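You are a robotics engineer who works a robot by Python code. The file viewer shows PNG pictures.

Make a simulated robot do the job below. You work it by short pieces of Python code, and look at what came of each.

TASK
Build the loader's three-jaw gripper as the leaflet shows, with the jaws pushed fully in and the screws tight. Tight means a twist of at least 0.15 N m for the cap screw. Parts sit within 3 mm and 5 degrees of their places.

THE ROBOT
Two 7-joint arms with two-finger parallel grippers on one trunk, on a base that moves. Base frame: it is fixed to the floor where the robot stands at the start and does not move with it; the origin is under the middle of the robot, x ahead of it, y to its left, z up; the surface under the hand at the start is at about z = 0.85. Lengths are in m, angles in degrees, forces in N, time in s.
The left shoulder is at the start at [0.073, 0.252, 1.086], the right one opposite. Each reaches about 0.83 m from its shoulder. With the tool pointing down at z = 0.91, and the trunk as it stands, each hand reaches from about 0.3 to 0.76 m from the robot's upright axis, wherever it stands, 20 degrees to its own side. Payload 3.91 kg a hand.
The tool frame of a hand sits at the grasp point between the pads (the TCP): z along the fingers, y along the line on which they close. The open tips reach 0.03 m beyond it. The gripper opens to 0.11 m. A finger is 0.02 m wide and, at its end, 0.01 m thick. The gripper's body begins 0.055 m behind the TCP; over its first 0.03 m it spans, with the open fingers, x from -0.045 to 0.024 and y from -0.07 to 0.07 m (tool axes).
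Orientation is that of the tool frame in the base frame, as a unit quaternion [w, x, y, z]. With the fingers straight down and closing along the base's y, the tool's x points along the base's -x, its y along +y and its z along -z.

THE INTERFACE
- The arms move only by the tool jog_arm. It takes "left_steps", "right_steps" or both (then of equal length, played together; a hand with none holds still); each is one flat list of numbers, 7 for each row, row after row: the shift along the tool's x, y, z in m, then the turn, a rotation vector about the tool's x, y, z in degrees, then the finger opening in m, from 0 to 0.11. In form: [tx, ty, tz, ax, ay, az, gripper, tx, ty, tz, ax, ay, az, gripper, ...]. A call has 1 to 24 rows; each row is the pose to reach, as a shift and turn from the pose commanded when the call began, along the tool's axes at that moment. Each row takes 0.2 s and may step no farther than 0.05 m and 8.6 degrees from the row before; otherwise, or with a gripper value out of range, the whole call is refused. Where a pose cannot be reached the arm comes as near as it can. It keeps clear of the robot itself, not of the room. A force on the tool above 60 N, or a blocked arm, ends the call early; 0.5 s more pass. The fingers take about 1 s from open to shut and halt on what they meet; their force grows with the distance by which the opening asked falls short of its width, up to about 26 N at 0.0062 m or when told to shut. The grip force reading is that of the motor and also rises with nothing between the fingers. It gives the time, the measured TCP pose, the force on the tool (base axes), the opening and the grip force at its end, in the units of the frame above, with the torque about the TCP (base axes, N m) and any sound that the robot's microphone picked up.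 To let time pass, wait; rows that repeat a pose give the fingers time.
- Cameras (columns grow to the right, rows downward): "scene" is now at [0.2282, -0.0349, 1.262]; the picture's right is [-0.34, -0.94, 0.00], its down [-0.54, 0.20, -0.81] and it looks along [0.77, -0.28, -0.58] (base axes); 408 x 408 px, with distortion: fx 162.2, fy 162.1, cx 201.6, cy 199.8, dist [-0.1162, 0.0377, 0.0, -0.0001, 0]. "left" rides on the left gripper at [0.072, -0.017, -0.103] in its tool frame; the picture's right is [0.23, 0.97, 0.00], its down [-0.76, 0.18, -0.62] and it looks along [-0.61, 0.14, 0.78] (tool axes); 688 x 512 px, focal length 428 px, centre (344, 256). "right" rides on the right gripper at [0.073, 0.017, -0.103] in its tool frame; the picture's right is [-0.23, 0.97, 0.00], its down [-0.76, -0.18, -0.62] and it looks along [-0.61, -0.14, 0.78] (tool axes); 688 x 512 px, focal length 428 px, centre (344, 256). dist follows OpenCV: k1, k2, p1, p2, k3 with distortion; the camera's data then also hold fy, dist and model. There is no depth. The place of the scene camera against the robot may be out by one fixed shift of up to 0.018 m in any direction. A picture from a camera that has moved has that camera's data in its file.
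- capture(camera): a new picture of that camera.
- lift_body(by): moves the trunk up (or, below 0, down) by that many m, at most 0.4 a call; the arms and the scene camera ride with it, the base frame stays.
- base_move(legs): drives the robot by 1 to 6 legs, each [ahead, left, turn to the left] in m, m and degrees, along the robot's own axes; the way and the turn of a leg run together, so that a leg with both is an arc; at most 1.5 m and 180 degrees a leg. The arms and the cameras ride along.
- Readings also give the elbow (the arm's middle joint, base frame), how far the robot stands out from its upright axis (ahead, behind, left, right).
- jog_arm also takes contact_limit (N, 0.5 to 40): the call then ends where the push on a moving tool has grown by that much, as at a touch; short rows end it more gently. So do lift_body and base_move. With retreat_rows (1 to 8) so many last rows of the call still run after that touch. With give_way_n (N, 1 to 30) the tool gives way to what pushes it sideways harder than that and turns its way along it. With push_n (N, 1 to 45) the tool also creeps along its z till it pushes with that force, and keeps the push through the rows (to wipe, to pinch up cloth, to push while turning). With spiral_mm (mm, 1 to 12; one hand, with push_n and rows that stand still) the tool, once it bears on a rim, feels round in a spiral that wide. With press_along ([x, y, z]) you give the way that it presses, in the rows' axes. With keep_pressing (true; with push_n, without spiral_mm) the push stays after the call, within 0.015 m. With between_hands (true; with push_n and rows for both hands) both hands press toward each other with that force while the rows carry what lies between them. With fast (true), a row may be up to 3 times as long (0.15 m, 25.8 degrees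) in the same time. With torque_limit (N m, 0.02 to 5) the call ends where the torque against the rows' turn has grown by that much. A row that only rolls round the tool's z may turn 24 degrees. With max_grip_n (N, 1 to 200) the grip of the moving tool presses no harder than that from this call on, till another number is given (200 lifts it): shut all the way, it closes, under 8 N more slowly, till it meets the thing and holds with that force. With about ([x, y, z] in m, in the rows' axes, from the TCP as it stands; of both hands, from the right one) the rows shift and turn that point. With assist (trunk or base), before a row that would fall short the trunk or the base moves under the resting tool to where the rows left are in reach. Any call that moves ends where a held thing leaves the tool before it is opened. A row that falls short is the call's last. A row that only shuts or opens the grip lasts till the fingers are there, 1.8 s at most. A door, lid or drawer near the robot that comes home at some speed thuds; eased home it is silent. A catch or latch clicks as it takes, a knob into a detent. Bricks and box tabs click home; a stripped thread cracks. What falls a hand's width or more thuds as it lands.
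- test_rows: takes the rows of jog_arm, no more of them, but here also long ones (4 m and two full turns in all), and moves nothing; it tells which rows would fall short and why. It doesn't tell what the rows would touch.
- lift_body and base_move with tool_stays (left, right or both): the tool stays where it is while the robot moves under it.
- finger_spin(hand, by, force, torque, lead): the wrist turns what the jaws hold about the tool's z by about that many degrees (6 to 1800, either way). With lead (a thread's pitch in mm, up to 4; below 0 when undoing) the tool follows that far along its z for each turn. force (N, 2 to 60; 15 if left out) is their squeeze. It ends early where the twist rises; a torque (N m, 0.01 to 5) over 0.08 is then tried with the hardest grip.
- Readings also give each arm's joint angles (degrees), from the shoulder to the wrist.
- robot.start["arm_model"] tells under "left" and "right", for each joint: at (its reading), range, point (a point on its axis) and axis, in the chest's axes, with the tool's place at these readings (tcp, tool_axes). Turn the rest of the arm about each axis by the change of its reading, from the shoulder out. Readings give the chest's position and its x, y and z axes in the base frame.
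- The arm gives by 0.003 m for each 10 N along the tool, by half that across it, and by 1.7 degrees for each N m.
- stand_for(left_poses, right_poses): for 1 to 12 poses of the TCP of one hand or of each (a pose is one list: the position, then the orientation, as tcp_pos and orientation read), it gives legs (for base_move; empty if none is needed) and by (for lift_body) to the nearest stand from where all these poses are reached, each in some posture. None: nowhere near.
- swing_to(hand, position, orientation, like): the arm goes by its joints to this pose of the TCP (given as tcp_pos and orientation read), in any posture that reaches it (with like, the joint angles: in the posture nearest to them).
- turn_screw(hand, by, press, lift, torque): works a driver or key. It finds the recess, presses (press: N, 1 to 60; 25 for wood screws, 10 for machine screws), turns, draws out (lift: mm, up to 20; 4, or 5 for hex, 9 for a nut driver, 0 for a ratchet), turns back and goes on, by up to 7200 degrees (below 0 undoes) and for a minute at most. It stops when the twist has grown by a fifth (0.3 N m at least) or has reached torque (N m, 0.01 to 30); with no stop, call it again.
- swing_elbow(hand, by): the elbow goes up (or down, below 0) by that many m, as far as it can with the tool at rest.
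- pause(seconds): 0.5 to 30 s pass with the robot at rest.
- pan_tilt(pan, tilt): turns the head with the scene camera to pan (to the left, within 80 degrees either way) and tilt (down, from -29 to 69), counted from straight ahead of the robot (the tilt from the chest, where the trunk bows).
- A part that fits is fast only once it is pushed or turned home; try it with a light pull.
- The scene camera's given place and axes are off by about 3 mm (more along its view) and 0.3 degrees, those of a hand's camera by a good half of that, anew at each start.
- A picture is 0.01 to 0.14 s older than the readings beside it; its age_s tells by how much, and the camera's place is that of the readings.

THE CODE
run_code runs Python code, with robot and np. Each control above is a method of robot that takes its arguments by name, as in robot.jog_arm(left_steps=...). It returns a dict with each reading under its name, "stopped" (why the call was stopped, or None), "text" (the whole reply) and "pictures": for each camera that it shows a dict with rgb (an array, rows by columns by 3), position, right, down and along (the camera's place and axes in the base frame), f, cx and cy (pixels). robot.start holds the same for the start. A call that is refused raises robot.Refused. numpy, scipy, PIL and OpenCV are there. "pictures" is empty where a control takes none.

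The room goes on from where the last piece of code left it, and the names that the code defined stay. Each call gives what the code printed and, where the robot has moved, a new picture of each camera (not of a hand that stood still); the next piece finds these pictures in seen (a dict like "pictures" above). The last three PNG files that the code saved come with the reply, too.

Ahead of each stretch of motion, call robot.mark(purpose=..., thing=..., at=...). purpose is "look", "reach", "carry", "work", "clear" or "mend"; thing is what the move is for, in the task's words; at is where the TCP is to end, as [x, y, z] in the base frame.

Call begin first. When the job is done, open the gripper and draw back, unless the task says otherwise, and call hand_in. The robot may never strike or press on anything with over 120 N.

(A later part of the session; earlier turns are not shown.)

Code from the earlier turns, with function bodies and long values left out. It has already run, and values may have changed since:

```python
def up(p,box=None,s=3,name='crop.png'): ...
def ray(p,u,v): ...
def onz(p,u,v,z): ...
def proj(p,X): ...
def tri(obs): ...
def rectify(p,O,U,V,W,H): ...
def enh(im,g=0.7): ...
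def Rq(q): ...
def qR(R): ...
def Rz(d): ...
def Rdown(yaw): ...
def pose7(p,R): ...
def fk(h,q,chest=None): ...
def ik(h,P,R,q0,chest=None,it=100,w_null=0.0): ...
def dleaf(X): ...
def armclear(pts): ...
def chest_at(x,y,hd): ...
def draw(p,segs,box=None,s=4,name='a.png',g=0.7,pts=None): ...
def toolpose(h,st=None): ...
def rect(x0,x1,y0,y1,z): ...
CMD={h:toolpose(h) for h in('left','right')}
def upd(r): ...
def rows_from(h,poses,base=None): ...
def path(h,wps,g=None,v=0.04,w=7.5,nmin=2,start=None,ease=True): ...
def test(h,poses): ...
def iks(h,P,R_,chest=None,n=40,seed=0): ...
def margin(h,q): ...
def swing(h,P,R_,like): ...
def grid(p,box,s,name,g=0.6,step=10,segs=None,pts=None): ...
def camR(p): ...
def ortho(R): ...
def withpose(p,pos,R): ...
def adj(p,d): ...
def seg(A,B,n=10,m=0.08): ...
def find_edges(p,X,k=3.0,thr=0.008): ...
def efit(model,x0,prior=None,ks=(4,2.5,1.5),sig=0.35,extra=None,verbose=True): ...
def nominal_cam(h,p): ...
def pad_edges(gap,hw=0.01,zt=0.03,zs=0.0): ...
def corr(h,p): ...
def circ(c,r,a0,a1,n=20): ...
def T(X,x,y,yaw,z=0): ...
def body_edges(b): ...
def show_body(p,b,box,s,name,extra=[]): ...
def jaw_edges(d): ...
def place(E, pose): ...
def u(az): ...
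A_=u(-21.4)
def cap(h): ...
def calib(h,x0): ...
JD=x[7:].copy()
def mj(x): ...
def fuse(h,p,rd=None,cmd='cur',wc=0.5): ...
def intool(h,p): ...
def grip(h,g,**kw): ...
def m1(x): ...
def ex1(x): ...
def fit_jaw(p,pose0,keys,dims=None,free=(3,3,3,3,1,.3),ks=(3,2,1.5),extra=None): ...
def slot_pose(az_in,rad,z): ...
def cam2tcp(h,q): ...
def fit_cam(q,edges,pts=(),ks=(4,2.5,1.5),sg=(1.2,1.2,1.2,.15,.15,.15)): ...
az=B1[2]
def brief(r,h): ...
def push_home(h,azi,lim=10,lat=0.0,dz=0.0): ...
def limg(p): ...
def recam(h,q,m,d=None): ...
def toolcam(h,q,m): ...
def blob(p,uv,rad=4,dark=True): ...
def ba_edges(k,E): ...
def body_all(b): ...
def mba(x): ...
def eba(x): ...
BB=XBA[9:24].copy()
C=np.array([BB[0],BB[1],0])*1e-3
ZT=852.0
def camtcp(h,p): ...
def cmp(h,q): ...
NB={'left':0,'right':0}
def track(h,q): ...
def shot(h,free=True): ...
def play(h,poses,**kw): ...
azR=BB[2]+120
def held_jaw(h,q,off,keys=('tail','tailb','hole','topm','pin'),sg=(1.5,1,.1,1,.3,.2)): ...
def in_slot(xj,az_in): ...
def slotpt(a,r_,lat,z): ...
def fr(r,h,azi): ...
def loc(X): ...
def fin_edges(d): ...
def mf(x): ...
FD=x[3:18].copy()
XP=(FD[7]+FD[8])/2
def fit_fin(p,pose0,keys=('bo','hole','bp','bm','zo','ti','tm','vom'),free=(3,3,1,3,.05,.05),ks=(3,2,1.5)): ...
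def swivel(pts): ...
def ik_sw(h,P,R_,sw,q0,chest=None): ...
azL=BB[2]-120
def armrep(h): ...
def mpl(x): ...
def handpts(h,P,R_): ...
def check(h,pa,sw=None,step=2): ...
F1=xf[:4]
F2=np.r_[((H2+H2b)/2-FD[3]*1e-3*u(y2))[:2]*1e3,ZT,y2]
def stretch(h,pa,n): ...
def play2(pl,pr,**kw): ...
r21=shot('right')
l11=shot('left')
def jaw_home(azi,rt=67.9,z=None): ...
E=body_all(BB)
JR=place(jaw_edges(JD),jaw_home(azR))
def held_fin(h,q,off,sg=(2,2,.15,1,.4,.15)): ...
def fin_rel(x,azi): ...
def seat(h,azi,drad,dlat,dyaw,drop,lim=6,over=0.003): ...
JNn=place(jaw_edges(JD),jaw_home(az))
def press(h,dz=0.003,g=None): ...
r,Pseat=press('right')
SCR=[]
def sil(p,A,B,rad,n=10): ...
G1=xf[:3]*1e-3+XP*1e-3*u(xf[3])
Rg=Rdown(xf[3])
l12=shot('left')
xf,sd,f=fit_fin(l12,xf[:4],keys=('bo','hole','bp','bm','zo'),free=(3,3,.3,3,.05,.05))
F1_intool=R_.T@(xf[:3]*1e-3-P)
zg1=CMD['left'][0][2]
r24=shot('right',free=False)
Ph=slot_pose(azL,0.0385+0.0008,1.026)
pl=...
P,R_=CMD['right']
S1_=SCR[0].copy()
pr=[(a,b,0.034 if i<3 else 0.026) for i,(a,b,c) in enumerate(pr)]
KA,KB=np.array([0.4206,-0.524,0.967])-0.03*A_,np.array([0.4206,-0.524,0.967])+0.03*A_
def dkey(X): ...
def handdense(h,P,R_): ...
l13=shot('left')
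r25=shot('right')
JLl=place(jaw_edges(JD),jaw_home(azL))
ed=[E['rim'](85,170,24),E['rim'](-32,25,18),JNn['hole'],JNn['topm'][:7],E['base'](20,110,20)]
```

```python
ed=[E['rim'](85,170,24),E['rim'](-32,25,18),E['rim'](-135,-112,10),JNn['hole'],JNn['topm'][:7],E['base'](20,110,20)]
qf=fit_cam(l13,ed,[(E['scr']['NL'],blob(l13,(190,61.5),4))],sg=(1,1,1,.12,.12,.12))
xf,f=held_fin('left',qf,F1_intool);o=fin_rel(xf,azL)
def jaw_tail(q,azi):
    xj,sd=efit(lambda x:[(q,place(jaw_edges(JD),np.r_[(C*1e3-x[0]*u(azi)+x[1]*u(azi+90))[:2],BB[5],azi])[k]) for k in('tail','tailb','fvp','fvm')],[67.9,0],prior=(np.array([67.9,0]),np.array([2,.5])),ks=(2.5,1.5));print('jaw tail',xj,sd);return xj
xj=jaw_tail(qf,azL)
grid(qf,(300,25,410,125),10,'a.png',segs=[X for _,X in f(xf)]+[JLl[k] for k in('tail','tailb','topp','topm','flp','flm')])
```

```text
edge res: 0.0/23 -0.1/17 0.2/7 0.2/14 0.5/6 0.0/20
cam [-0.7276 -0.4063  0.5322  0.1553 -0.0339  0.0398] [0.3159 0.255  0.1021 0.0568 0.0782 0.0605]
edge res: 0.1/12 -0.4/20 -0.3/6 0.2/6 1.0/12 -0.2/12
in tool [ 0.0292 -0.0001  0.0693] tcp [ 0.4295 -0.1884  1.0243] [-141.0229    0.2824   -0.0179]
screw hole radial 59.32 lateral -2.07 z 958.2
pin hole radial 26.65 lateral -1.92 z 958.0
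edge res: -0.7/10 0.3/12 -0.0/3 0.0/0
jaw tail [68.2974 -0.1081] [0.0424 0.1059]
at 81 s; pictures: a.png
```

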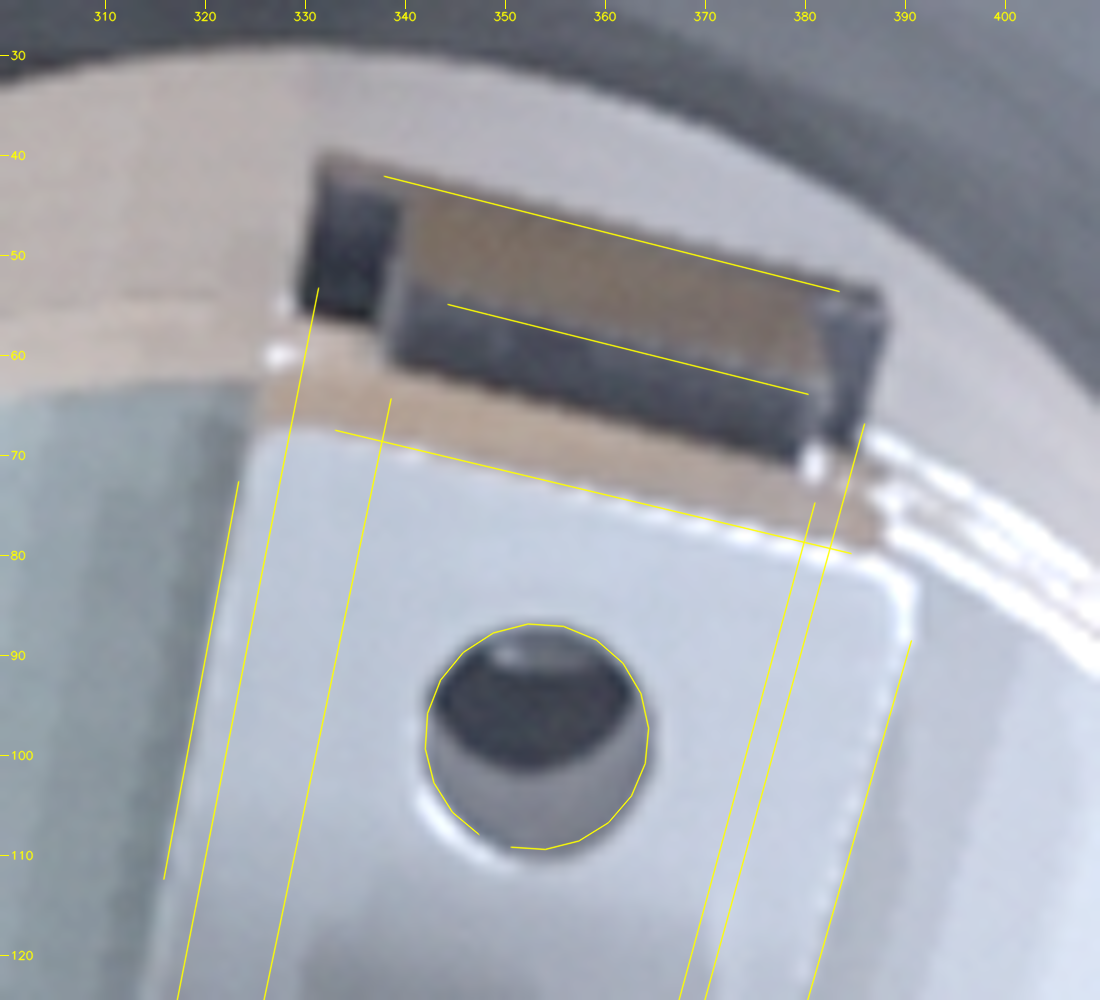

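```python
r=seat('left',azL,0.3,1.9,-0.2,11.0,lim=8,over=0.006)
l14=shot('left',free=False)
ed=[E['rim'](85,170,24),E['rim'](-32,25,18),JNn['hole'],JNn['topm'][:7],E['base'](20,110,20)]
qf=fit_cam(l14,ed,[(E['scr']['NL'],blob(l14,proj(l14,E['scr']['NL']),5))],sg=(1.2,1.2,1.5,.15,.15,.15),ks=(5,2.5,1.5))
xf,f=held_fin('left',qf,F1_intool);o=fin_rel(xf,azL)
grid(qf,(300,35,410,135),10,'a.png',segs=[X for _,X in f(xf)]+[JLl[k] for k in('tail','tailb')])
print('grasp z',zg1)
```

```text
t=82.5 left P=[ 0.4327 -0.19    1.0146] yaw=-141.6 tilt=0.5 F=[-0.6, 2.7, 1.6] T=[0.14, 0.06, 0.0] gap=0.0216 gf=26.5 q=[107.4, 15.7, -109.7, 108.1, 94.1, -71.4, -20.9] elb=[0.5568, 0.0715, 1.3036] ["stopped in row 6 (left hand): the force on the tool changed by as much as was asked; the commanded pose now lies on the row's line, as far along as the tool got"]
  cmd now [ 0.4321 -0.1906  1.0146]
radial 40.2 lateral 1.3 z 1014.6 | F along -1.2 left -2.5 up 1.6 | T roll -0.15 pitch 0.04 yaw 0.00
dropped 11.0 of 11.0
edge res: -0.0/24 0.0/16 -0.2/10 0.1/6 0.0/20
cam [-0.631  -0.7063  1.2074  0.1304  0.0592  0.0694] [0.326  0.2458 0.1066 0.0572 0.0845 0.0646]
edge res: 0.0/12 -0.5/20 -0.5/6 0.2/6 0.9/12 -0.6/12
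in tool [ 0.0292 -0.0002  0.0693] tcp [ 0.4317 -0.19    1.0134] [-140.6861    0.2878   -0.0375]
screw hole radial 60.19 lateral 0.20 z 947.3
pin hole radial 27.51 lateral 0.54 z 947.1
grasp z 0.9218270143528127
at 83 s; pictures: scene, left, a.png
```

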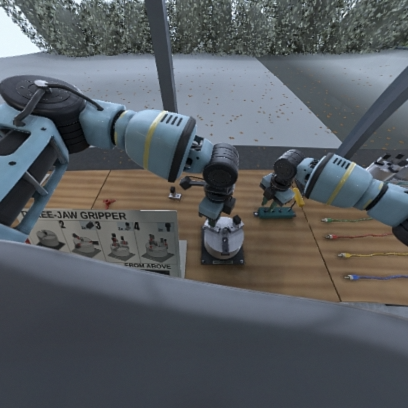

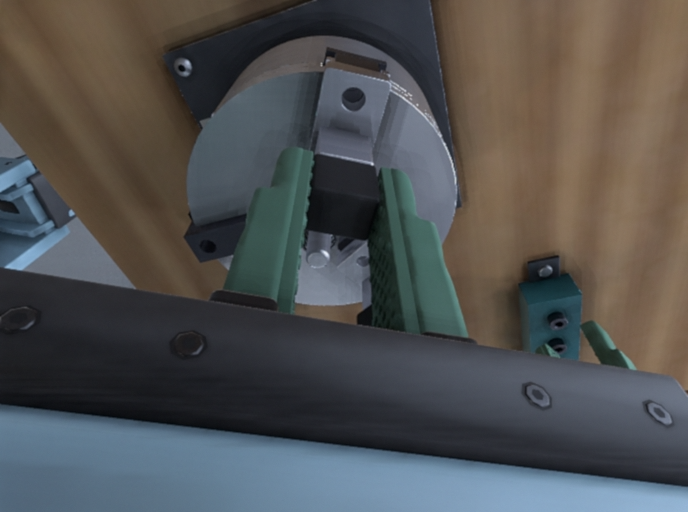

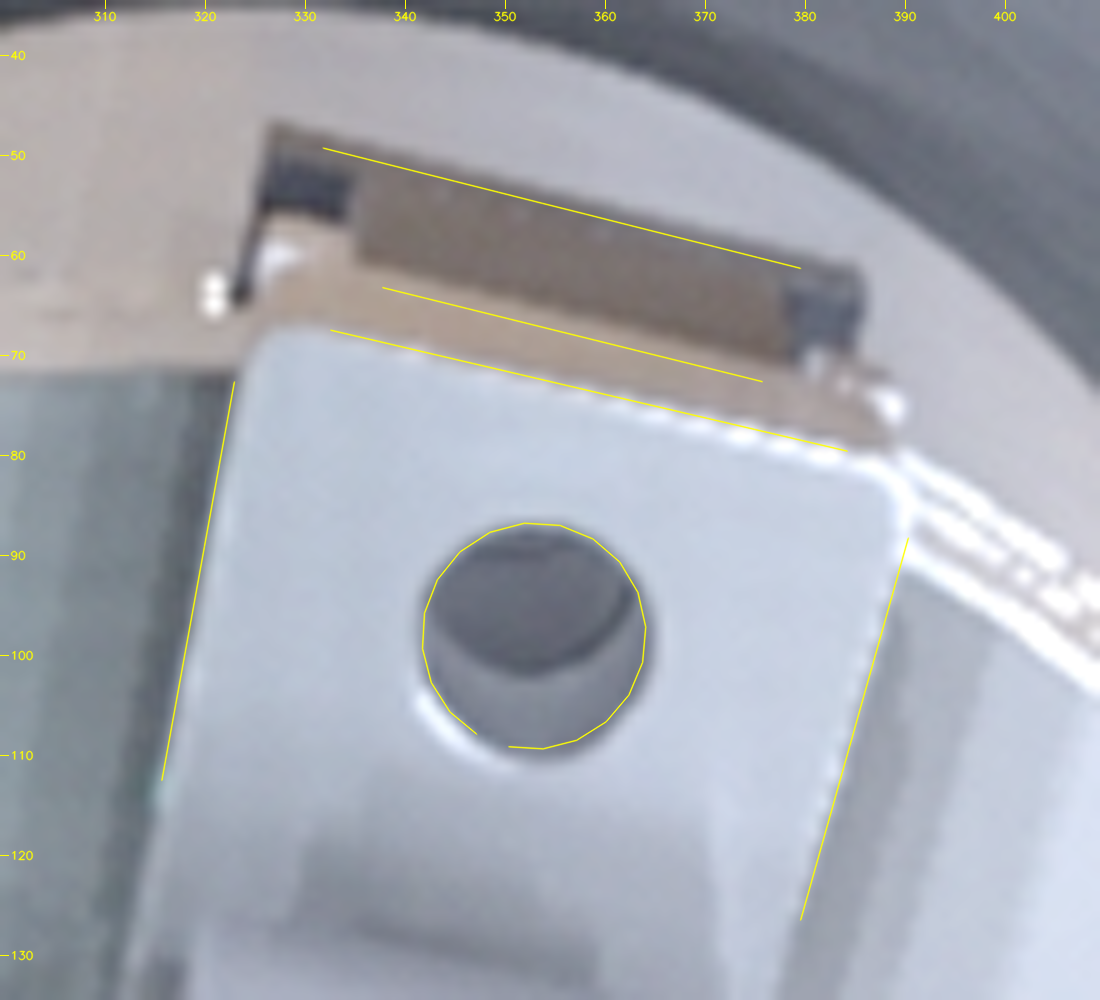

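```python
grid(l14,(300,220,385,320),10,'c.png')
G2=F2[:3]*1e-3+XP*1e-3*u(F2[3]);G2[2]=0.9215;y2g=F2[3]-180
P,R_=CMD['left'];P=P+0.0005*u(azL-90)
robot.mark(purpose='clear',thing='second finger',at=[float(v) for v in P+[0,0,0.035]])
r=play('left',[(P,R_,0.034)])
l15=shot('left',free=False)
pl=path('left',[(P+[0.003,0,0.034],R_),([0.50,-0.175,1.05],Rdown(-138)),([0.63,-0.13,1.01],Rdown(-128)),(G2+[0,0,0.032],Rdown(y2g))],g=0.036,v=0.035)
check('left',pl+[(G2,Rdown(y2g),0)],15,step=1);test('left',pl+[(G2,Rdown(y2g),0.03)])
grid(l15,(290,210,400,330),9,'a.png')
```

```text
t=83.1 left P=[ 0.4328 -0.1905  1.0145] yaw=-141.5 tilt=0.2 F=[-0.4, 0.5, 0.7] T=[-0.01, 0.0, 0.02] gap=0.0334 gf=0.2 q=[107.5, 16.0, -109.7, 108.7, 93.4, -71.0, -20.4] elb=[0.5567, 0.0751, 1.3029] []
arm axis to leaflet [0.15  0.159 0.167 0.178 0.186 0.181 0.175 0.167 0.157 0.143 0.137 0.121] 
hand to leaflet [0.041 0.037 0.041 0.056 0.073 0.09  0.11  0.131 0.152 0.174 0.183 0.197] 
j7 [-21. -23. -27. -31. -34. -37. -40. -43. -46. -48. -49. -49.]
test: every row is in reach
at 83 s; pictures: scene, left, c.png, a.png
```

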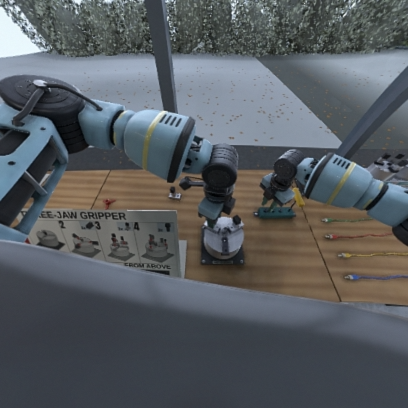

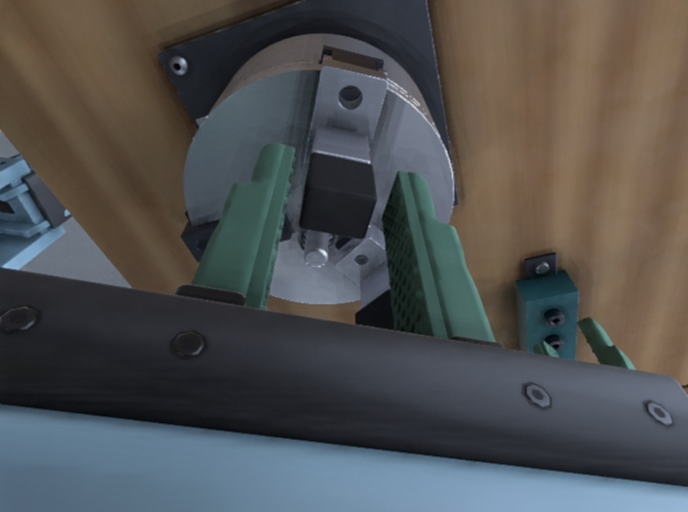

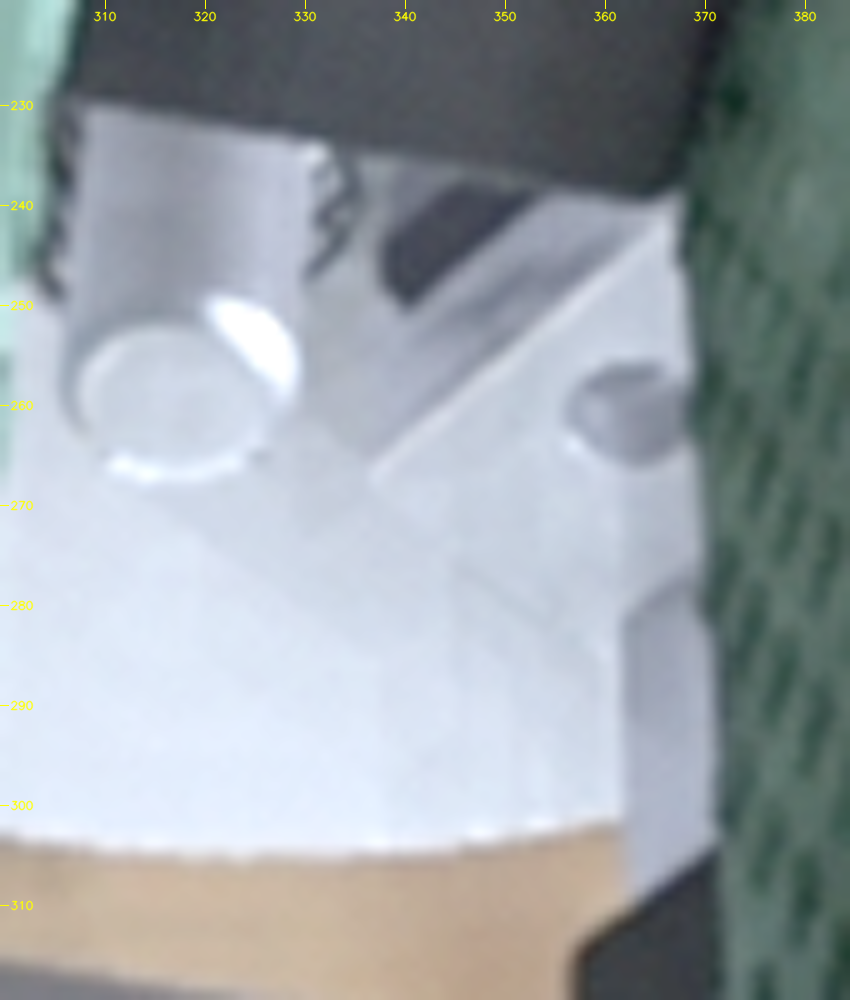

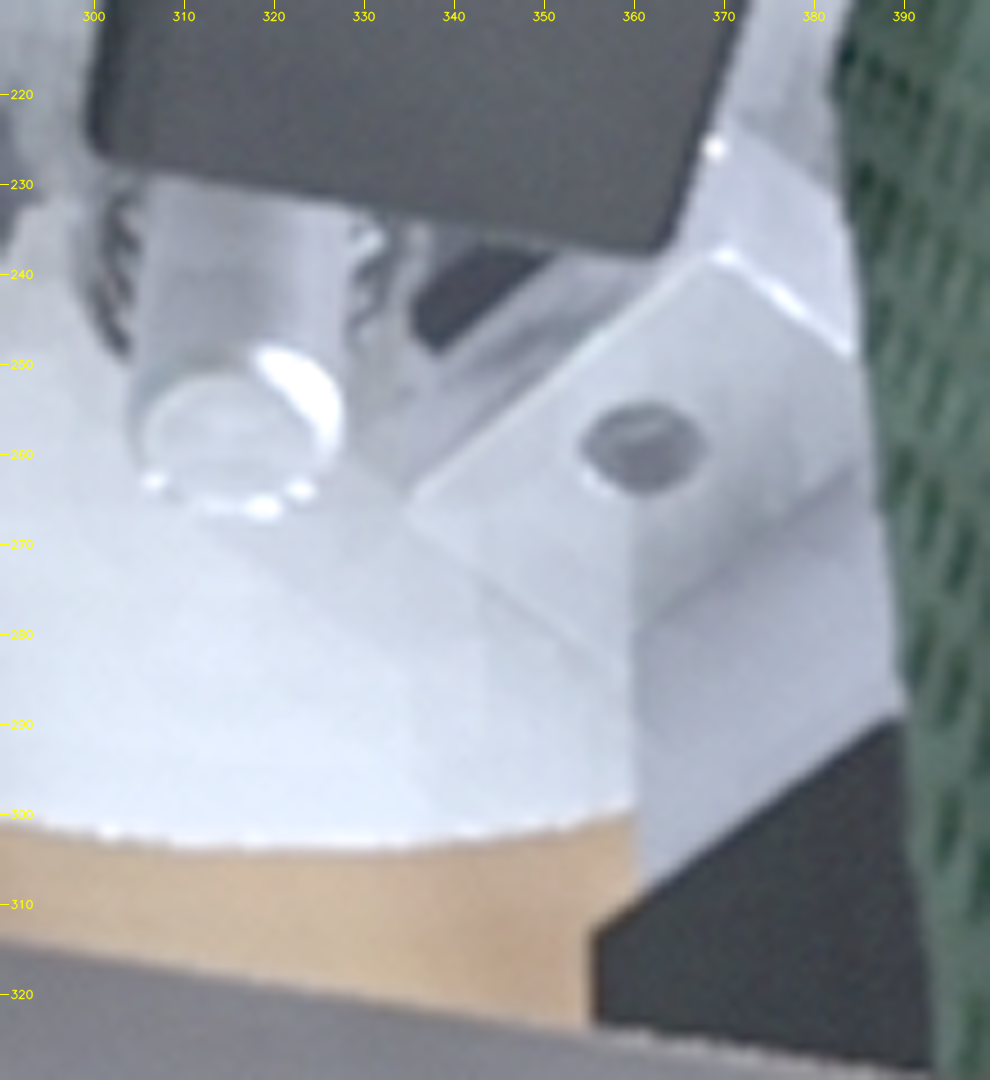

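```python
qL15=fit_cam(l15,[E['rim'](85,170,24),E['rim'](-32,25,18),E['rim'](-140,-100,12),E['base'](20,110,20)],[(E['scr']['NL'],blob(l15,proj(l15,E['scr']['NL']),5))],sg=(1.2,1.2,1.5,.15,.15,.15),ks=(5,2.5,1.5))
qR24=fit_cam(r24,[E['rim'](-170,-85,24),E['rim'](-25,25,18),E['rim'](100,135,12),E['base'](-110,-20,20)],[(E['scr']['NR'],blob(r24,proj(r24,E['scr']['NR']),5))],sg=(1.2,1.2,1.5,.15,.15,.15),ks=(5,2.5,1.5))
def fin_on(azi,x): return place(fin_edges(FD),np.r_[(C*1e3-x[0]*u(azi)+x[1]*u(azi+90))[:2],x[2],azi+x[3]])
def mfr(x):
    Ee=fin_on(azR,x);return [(qL15,Ee['pinh']),(qL15,Ee['bi']),(qL15,Ee['zi'][:9] if proj(qL15,Ee['zi'][0])[0]<proj(qL15,Ee['zi'][-1])[0] else Ee['zi'][3:]),(qR24,Ee['bo']),(qR24,Ee['hole']),(qR24,Ee['ti']),(qR24,Ee['bp'][:6]),(qR24,Ee['bm'][:6])]
x,sd=efit(mfr,[68.3,0,943.5,0],prior=(np.array([68,0,943,0]),np.array([2,2,4,1.])),ks=(3,2,1.5));print('first finger: tail radial, lateral, skirt z, yaw',x,sd)
grid(qL15,(290,210,400,330),9,'a.png',segs=list(fin_on(azR,x).values())+[JR['nose'],JR['pin']])
robot.mark(purpose='reach',thing='third finger',at=[float(v) for v in G2])
r=play('left',pl);armrep('left');NB['left']=0
l16=shot('left')
grid(l16,(250,20,440,280),4.5,'b.png',segs=list(place(fin_edges(FD),F2).values()))
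```

```text
edge res: -0.0/24 0.0/14 -0.1/12 0.0/20
cam [-0.1374 -0.3111  0.8382  0.1719 -0.0296  0.0613] [0.3343 0.2604 0.0897 0.0594 0.0908 0.0878]
edge res: 0.0/23 -0.2/16 0.1/9 0.1/20
cam [ 1.4826  0.6584 -0.2014  0.1551 -0.0708 -0.3109] [0.3463 0.2483 0.0922 0.0567 0.0922 0.0887]
edge res: 0.1/20 -0.1/11 0.1/9 0.4/12 -0.4/20 -0.9/7 0.1/6 -0.1/5
first finger: tail radial, lateral, skirt z, yaw [ 68.606   -0.3615 943.7107   0.41  ] [0.0258 0.0478 0.0512 0.1333]
t=85.8 left P=[ 0.6838 -0.1068  0.9503] yaw=-123.4 tilt=0.0 F=[-0.2, -0.2, 0.2] T=[-0.01, 0.03, 0.02] gap=0.0357 gf=0.1 q=[98.5, 31.3, -112.6, 76.3, 96.2, -68.7, -49.3] elb=[0.5749, 0.1596, 1.2504] []
left swivel 19 arm-to-leaflet 0.144
at 86 s; pictures: scene, left, a.png, b.png
```

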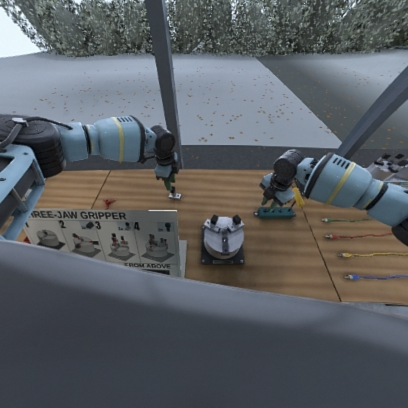

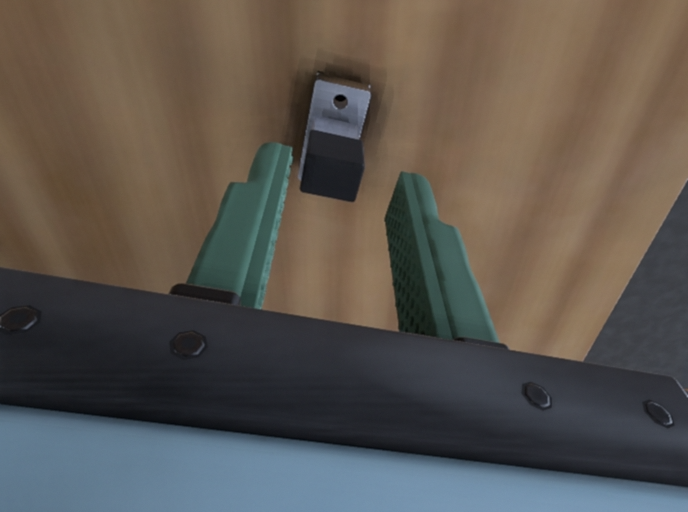

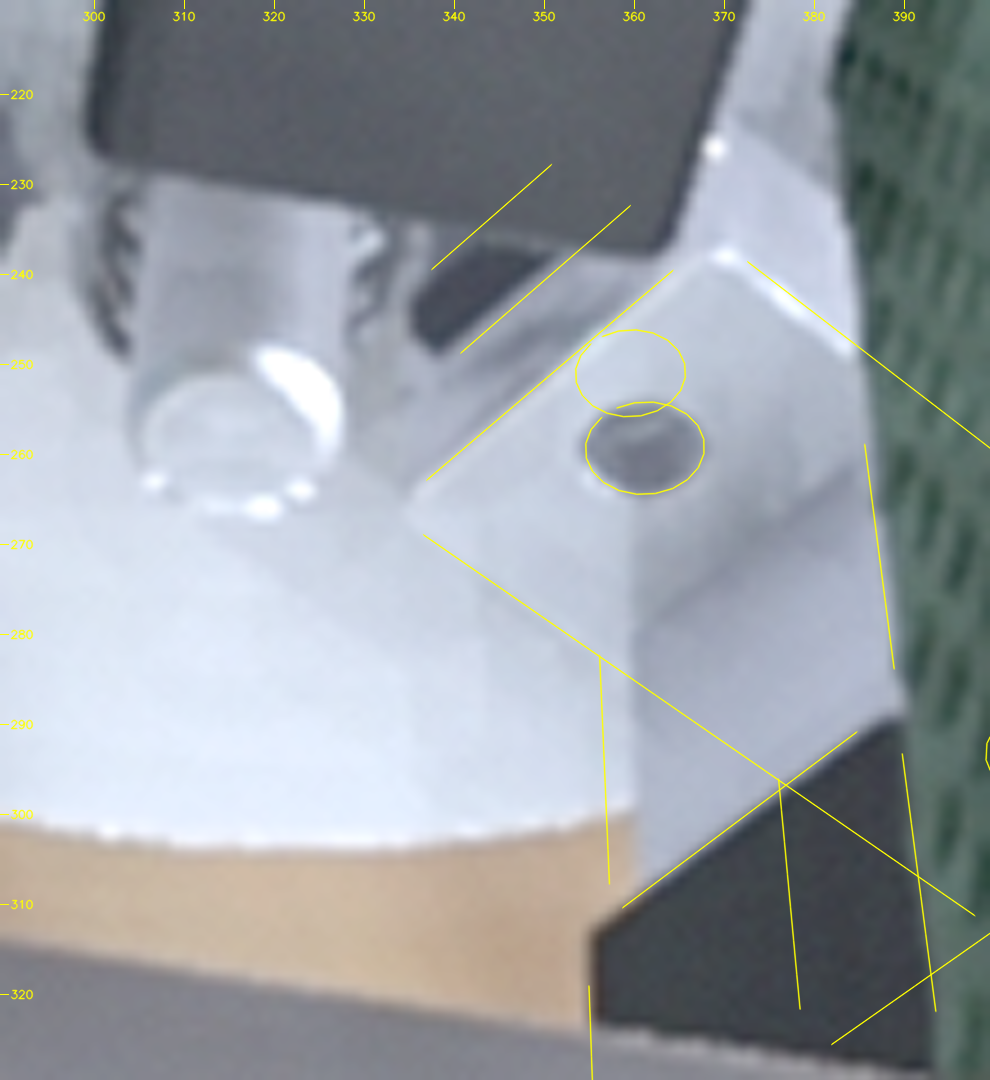

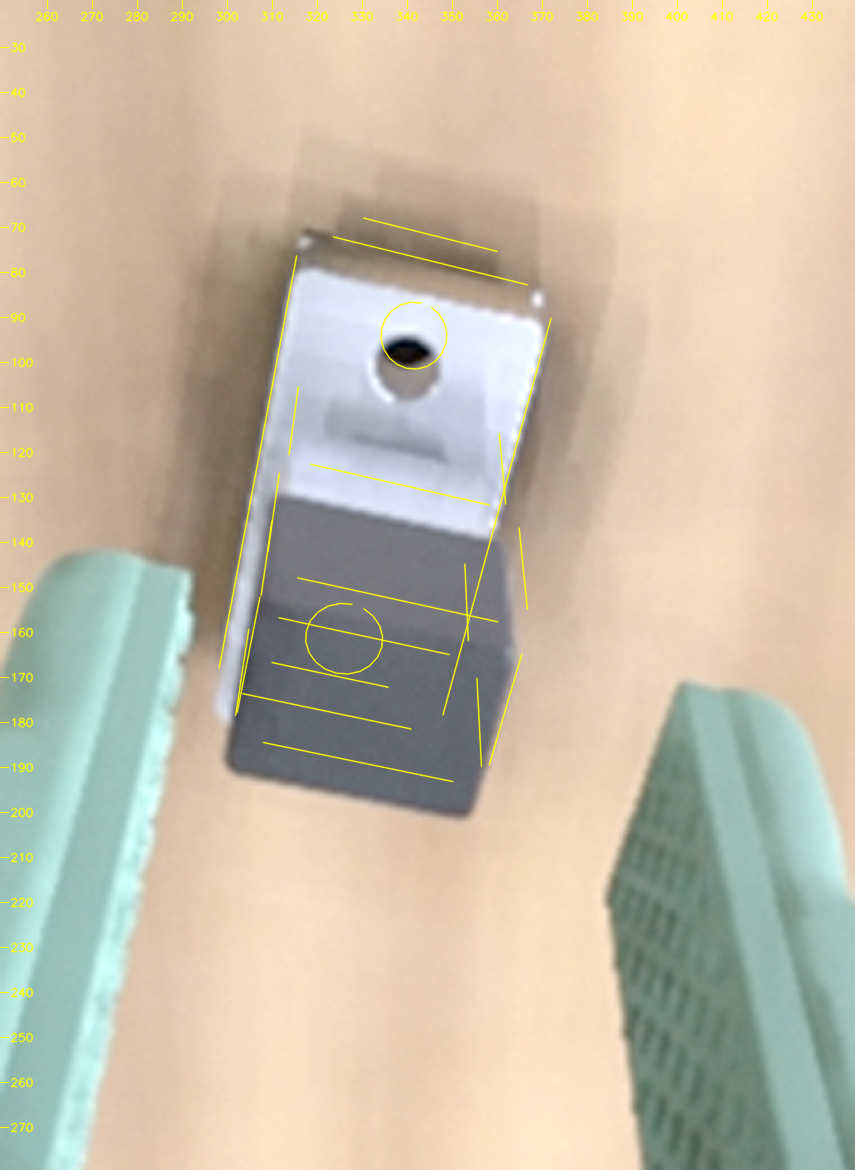

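```python
q13=fit_cam(l13,[E['rim'](85,170,24),E['rim'](-32,25,18),E['rim'](-135,-112,10),E['base'](20,110,20)],[(E['scr']['NL'],blob(l13,(190,61.5),4))],sg=(1,1,1,.12,.12,.12))
q21=fit_cam(r21,[E['rim'](-170,-85,24),E['rim'](-25,32,18),E['rim'](95,125,10),E['base'](-110,-20,20)],[(E['scr']['NR'],blob(r21,(494,60),4))],sg=(1,1,1,.12,.12,.12))
def jaw_on(azi,x): return place(jaw_edges(JD),np.r_[(C*1e3-x[0]*u(azi)+x[1]*u(azi+90))[:2],x[2],azi])
def mjn(x):
    Ee=jaw_on(az,x);return [(q13,Ee['hole']),(q13,Ee['topm'][:7]),(q13,Ee['tail']),(q21,Ee['hole']),(q21,Ee['topp'][:7]),(q21,Ee['tail'])]
XJN,sd=efit(mjn,[68,0,927.3],ks=(3,2,1.5));print('near jaw tail radial, lateral, bottom z',XJN,sd,'top',XJN[2]+JD[4])
KI=('bi','pinh','bp','bm','zi','to')
def fit_fin_in(p,pose0,keys=KI,free=(3,3,1,3,.05,.05),ks=(3,2,1.5)):
    x0=np.r_[pose0,np.zeros(6-len(pose0))]
    def f(x):
        E=place(fin_edges(FD),x);return [(p,E[k][-5:] if k in('bp','bm') else E[k]) for k in keys]
    x,sd=efit(f,x0,prior=(x0,np.array(free,float)),ks=ks);return x,sd,f
Hp=onz(l16,340,101,0.8635);xf,sd,f=fit_fin_in(l16,np.r_[(Hp-FD[5]*1e-3*u(F2[3]))[:2]*1e3,ZT,F2[3]]);print(xf)
G2=xf[:3]*1e-3+XP*1e-3*u(xf[3]);G2[2]=0.9215;Rg=Rdown(xf[3]-180)
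pa=path('left',[(G2,Rg)],g=0.032,v=0.012,nmin=3)
r=play('left',pa+[(G2,Rg,0.0)])
l17=shot('left');cmp('left',l17)
xf,sd,f=fit_fin_in(l17,xf[:4],free=(3,3,.3,3,.05,.05));P,R_=l17['tcp'];F2_intool=R_.T@(xf[:3]*1e-3-P);print(xf,'in tool',F2_intool)
zg2=CMD['left'][0][2]
grid(l17,(250,50,440,280),4.5,'a.png',segs=[X for _,X in f(xf)])
```

```text
edge res: -0.0/23 -0.1/17 0.1/7 0.0/20
cam [-0.7152 -0.3389  0.4697  0.16   -0.053   0.0957] [0.3218 0.265  0.1037 0.0587 0.0826 0.0815]
edge res: -0.1/23 -0.2/17 0.2/10 0.1/20
cam [ 1.0787  0.2349  0.6874  0.127  -0.0269 -0.1921] [0.3219 0.2481 0.0986 0.0552 0.0821 0.0812]
edge res: -0.0/20 0.6/6 -0.1/10 0.2/20 -0.3/7 -0.1/10
near jaw tail radial, lateral, bottom z [ 68.8065   0.1174 926.0475] [0.0595 0.0503 0.0853] top 944.9833413663638
edge res: 0.2/12 0.3/20 -0.1/5 0.2/5 -0.5/12 0.2/12
[ 663.5664 -134.1182  852.8615   56.9333   -0.0054    0.0014]
t=87.7 left P=[ 0.6775 -0.1095  0.9228] yaw=-122.9 tilt=0.2 F=[-0.3, 0.3, -0.2] T=[0.02, 0.0, -0.02] gap=0.0217 gf=25.9 q=[95.4, 30.1, -112.8, 74.8, 94.5, -66.5, -48.3] elb=[0.5733, 0.1543, 1.2327] []
cmd [ 0.6786 -0.1098  0.9222] read-cmd [-1.0887  0.2538  0.58  ] cam-cmd [-0.6526 -0.3466  0.86  ] rot cam [ 0.0688  0.0123 -0.0024]
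edge res: 0.3/12 0.1/20 -0.1/5 0.3/5 -0.5/12 0.1/12
[ 663.1484 -132.7027  852.6812   56.8791    0.0209    0.0017] in tool [-0.0275  0.      0.0699]
at 88 s; pictures: scene, left, a.png
```

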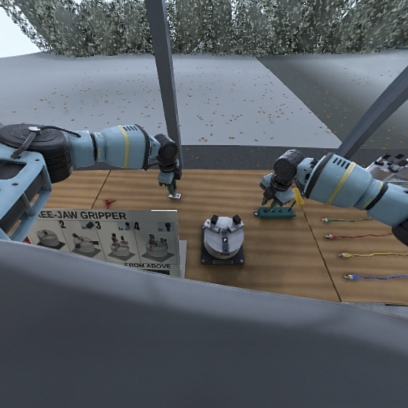

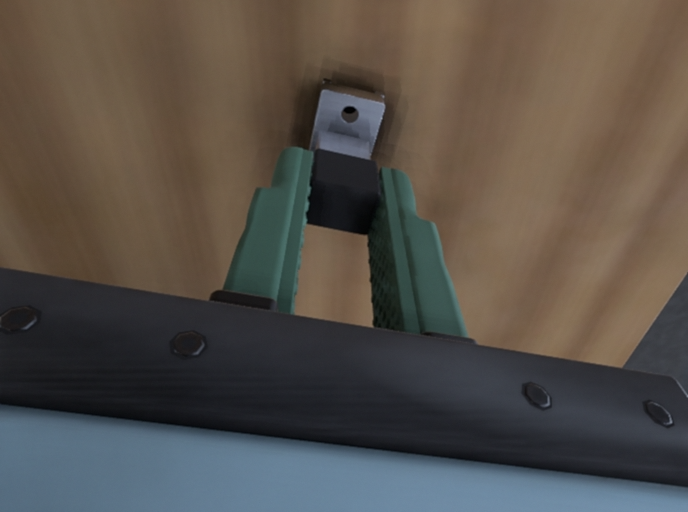

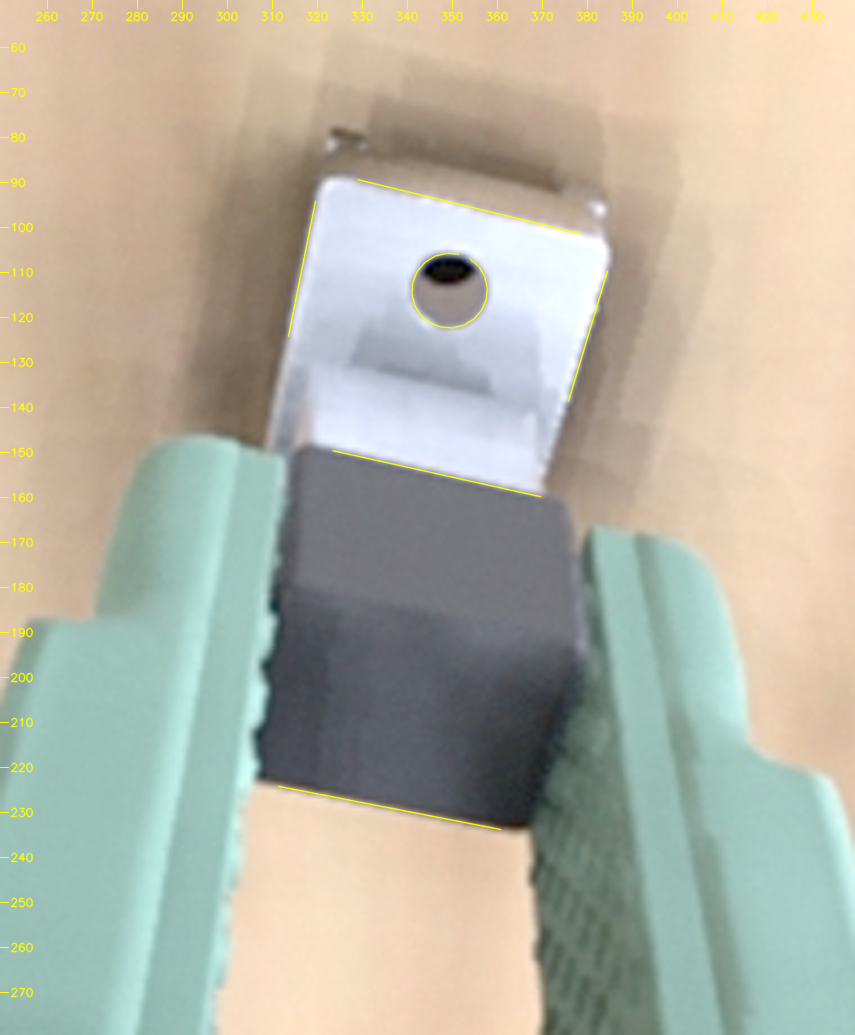

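```python
P,R_=CMD['left'];yN3=az-180
Ph=slot_pose(az,0.0412,1.027)
pl=path('left',[(P+[-0.003,-0.001,0.045],Rdown(-127)),([0.61,-0.145,1.055],Rdown(-148)),([0.48,-0.195,1.092],Rdown(-180)),([0.39,-0.206,1.09],Rdown(-198)),(Ph+[0.002,-0.001,0.03],Rdown(yN3)),(Ph,Rdown(yN3))],v=0.035)
check('left',pl+[(Ph-[0,0,0.013],Rdown(yN3),0)],12,step=1);test('left',pl+[(Ph-[0,0,0.015],Rdown(yN3),0)])
```

```text
arm axis to leaflet [0.125 0.141 0.156 0.169 0.179 0.185 0.19  0.194 0.196 0.197 0.192 0.189 0.175 0.148 0.136 0.126] 
hand to leaflet [0.184 0.169 0.152 0.135 0.116 0.099 0.083 0.069 0.06  0.056 0.061 0.065 0.064 0.061 0.059 0.058] 
j7 [-50. -52. -55. -57. -59. -62. -64. -66. -68. -70. -70. -72. -70. -69. -69. -68.]
test: every row is in reach
at 88 s; pictures: scene
```

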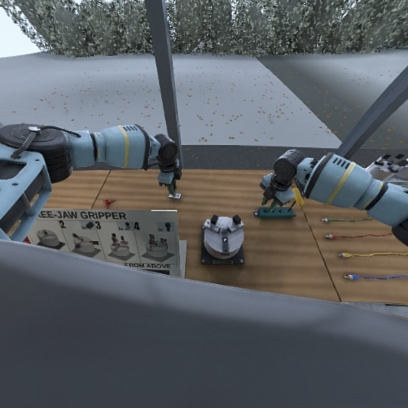

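```python
robot.mark(purpose='carry',thing='third finger, to the near jaw',at=[float(v) for v in slot_pose(az,0.0412,1.014)])
r=play('left',pl);armrep('left')
l18=shot('left');cmp('left',l18)
ed=[E['rim'](75,150,24),E['rim'](-150,-75,24),E['rim'](-20,20,12)]
grid(l18,(170,0,510,260),3.5,'a.png',segs=ed+[v for k,v in jaw_on(az,XJN).items() if k in('nose','pin','topp','topm')]+[v for a in(azR,azL) for k,v in fin_on(a,[68.6,0,943.7,0]).items() if k in('pinh','bi','bp','bm','to','ti','tp','tm')],pts=list(E['scr'].values()))
```

```text
t=91.1 left P=[ 0.3625 -0.2004  1.0268] yaw=158.8 tilt=0.4 F=[-0.2, -0.1, -1.5] T=[-0.01, 0.01, 0.0] gap=0.0217 gf=26.4 q=[106.9, 8.8, -105.8, 112.7, 92.9, -73.6, -68.5] elb=[0.5397, 0.0362, 1.3032] []
left swivel 16 arm-to-leaflet 0.141
cmd [ 0.3622 -0.1996  1.0272] read-cmd [ 0.2681 -0.791  -0.3859] cam-cmd [ 0.0248 -0.7691  1.1297] rot cam [ 0.0148 -0.3906  0.053 ]
at 91 s; pictures: scene, left, a.png
```

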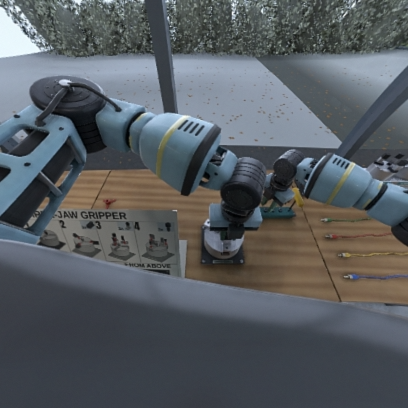

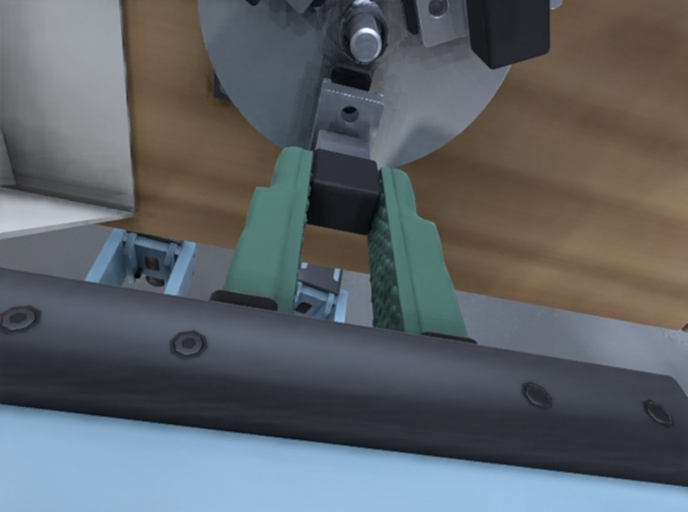

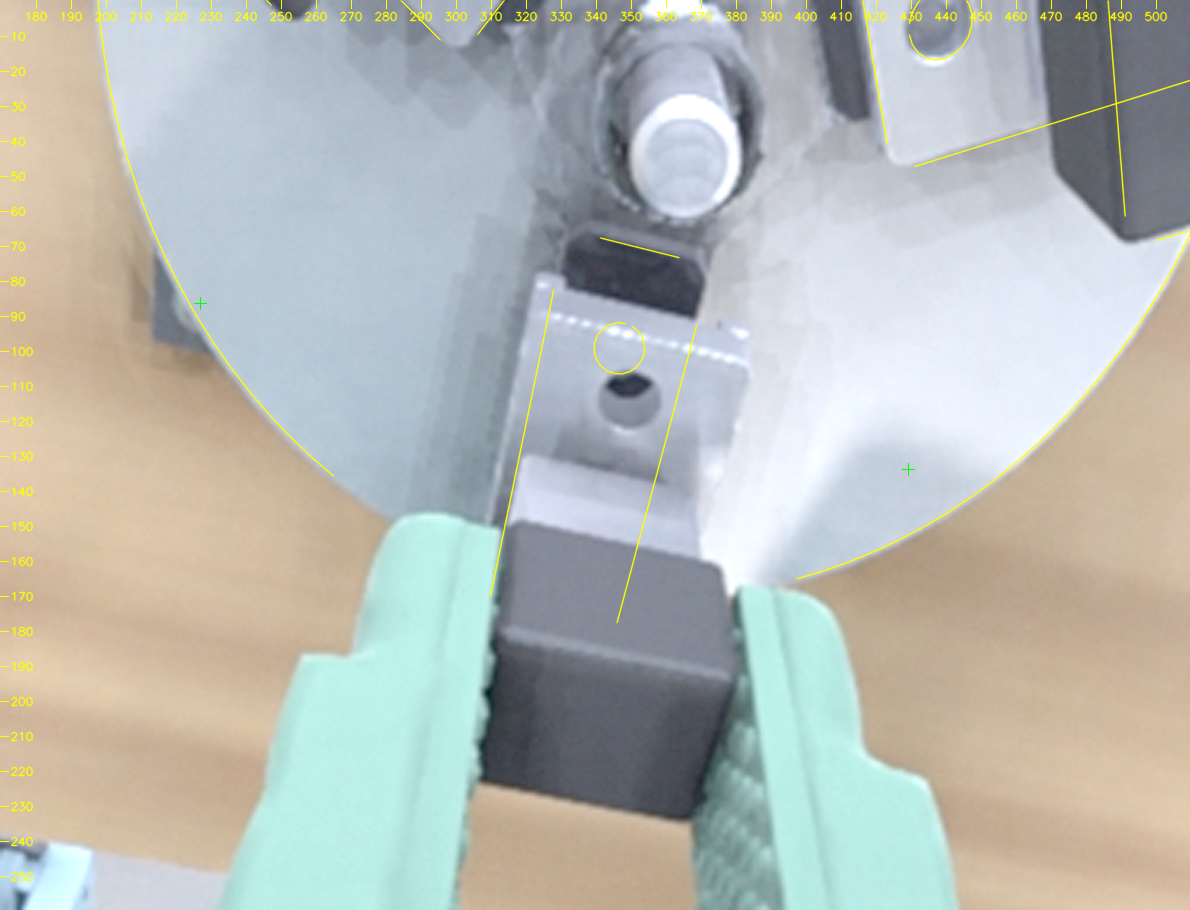

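```python
FRr=fin_on(azR,[68.6,-0.36,943.7,0.4])
ed=[E['rim'](85,150,24),E['rim'](-165,-110,20),FRr['bi'][:8] if proj(l18,FRr['bi'][0])[1]>proj(l18,FRr['bi'][-1])[1] else FRr['bi'][4:],FRr['pinh'],FRr['bp'][-5:],FRr['bm'][-5:]]
qf=fit_cam(l18,ed,[],sg=(1,1,1,.12,.12,.12),ks=(3,2,1.5))
Pt,Rt=cam2tcp('left',qf)
x0=np.r_[(Pt+Rt@F2_intool)*1e3,np.degrees(np.arctan2(Rt[1,0],Rt[0,0]))]
xf,sd,f=fit_fin_in(qf,x0,keys=('pinh','bp','bm','zi','to'),free=(2,2,.15,1,.4,.15));print(xf,Rt.T@(xf[:3]*1e-3-Pt),Pt);o=fin_rel(xf,az)
JE=jaw_on(az,[68.6,0,927.2])
grid(qf,(305,50,400,130),12,'a.png',g=0.5,segs=[X for _,X in f(xf)]+[JE[k] for k in('nose','topp','topm')]+[E['Nend']])
```

```text
edge res: 0.1/19 -0.1/16 -0.1/8 -0.2/13 -0.4/5 0.0/0
cam [ 0.9657  0.2489  1.0479  0.2309 -0.2369  0.0226] [0.2773 0.308  0.1644 0.0913 0.0816 0.1062]
edge res: -0.0/20 0.0/5 0.7/5 -0.4/12 0.2/12
[ 337.2699 -190.2285  956.4178  -21.622    -0.502     0.0263] [-0.0272 -0.0001  0.0698] [ 0.3618 -0.2005  1.0265]
screw hole radial 58.83 lateral -0.70 z 959.5
pin hole radial 26.15 lateral -0.92 z 959.8
at 91 s; pictures: a.png
```

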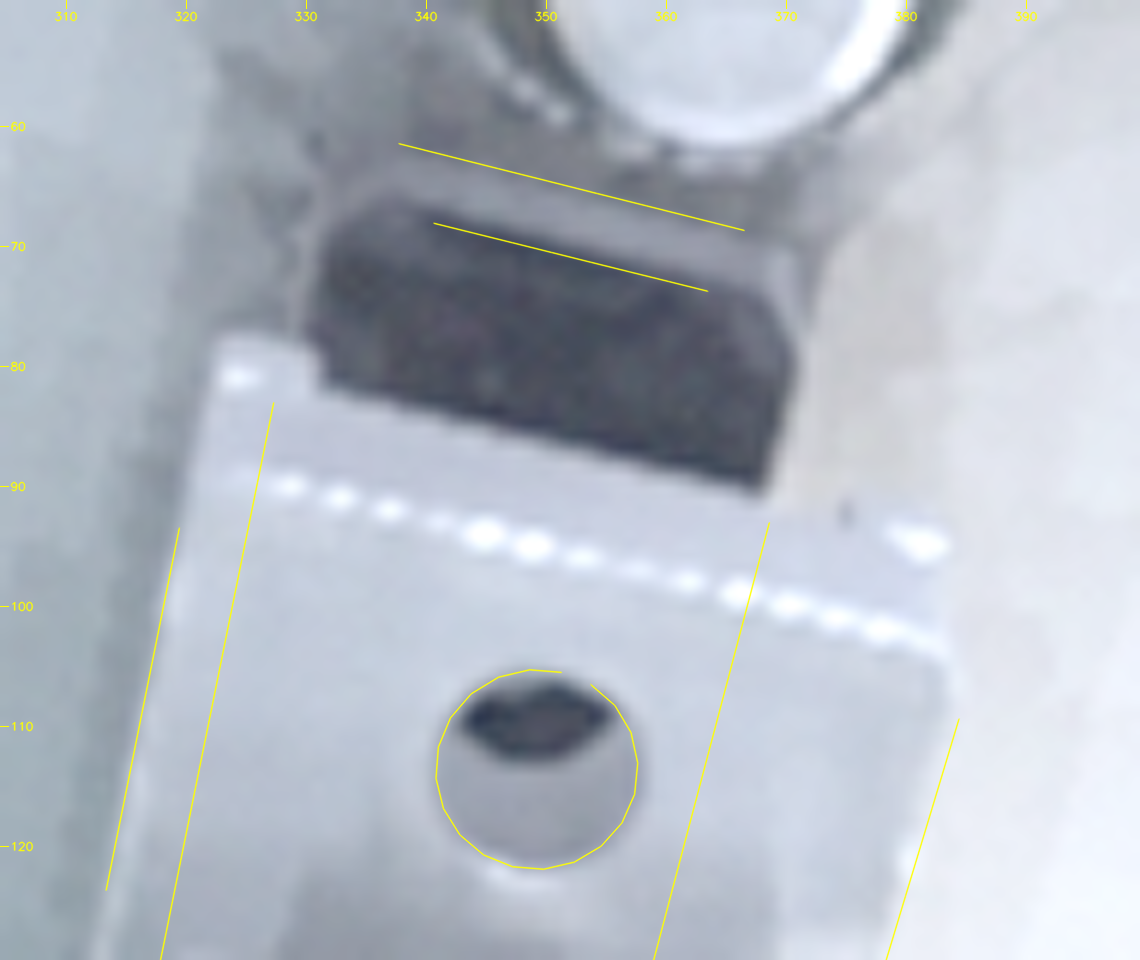

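```python
r=seat('left',az,0.85,0.95,0.25,12.5,lim=8,over=0.006)
l19=shot('left',free=False)
ed=[E['rim'](85,150,24),E['rim'](-165,-110,20),FRr['bi'][:8] if proj(l19,FRr['bi'][0])[1]>proj(l19,FRr['bi'][-1])[1] else FRr['bi'][4:],FRr['pinh'],FRr['bp'][-5:],FRr['bm'][-5:]]
qf=fit_cam(l19,ed,[],sg=(1.2,1.2,1.5,.15,.15,.15),ks=(5,2.5,1.5))
Pt,Rt=cam2tcp('left',qf)
xf,sd,f=fit_fin_in(qf,np.r_[(Pt+Rt@F2_intool)*1e3,np.degrees(np.arctan2(Rt[1,0],Rt[0,0]))],keys=('pinh','bp','bm','zi','to'),free=(2,2,.15,1,.4,.15));print(xf,Rt.T@(xf[:3]*1e-3-Pt),Pt);o=fin_rel(xf,az)
grid(qf,(305,50,400,130),12,'a.png',g=0.5,segs=[X for _,X in f(xf)]+[JE[k] for k in('nose',)]+[E['Nend']]);print(zg2)
```

```text
t=93.1 left P=[ 0.3609 -0.1979  1.0142] yaw=158.8 tilt=0.2 F=[1.1, 0.3, 0.5] T=[-0.04, -0.04, 0.01] gap=0.0217 gf=25.8 q=[105.6, 8.8, -106.7, 113.0, 91.3, -72.9, -67.8] elb=[0.539, 0.0341, 1.2949] ["stopped in row 7 (left hand): the force on the tool changed by as much as was asked; the commanded pose now lies on the row's line, as far along as the tool got"]
  cmd now [ 0.3618 -0.1984  1.0142]
radial 42.9 lateral 0.8 z 1014.2 | F along 0.9 left 0.7 up 0.5 | T roll -0.02 pitch -0.05 yaw 0.01
dropped 13.0 of 12.5
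edge res: 0.0/19 -0.1/14 -0.0/8 -0.2/11 -0.4/5 0.0/0
cam [-0.1353  0.4034  0.4376  0.2487 -0.2065  0.0481] [0.2876 0.3372 0.1697 0.1058 0.0937 0.1252]
edge res: -0.1/20 -0.2/5 1.0/5 -0.4/12 0.2/12
[ 335.3752 -187.8747  944.5227  -21.5918   -0.4662    0.0228] [-0.0272 -0.0001  0.0698] [ 0.36   -0.1981  1.0146]
screw hole radial 61.44 lateral 0.82 z 947.6
pin hole radial 28.77 lateral 0.61 z 947.9
0.9222199946486596
at 93 s; pictures: scene, left, a.png
```

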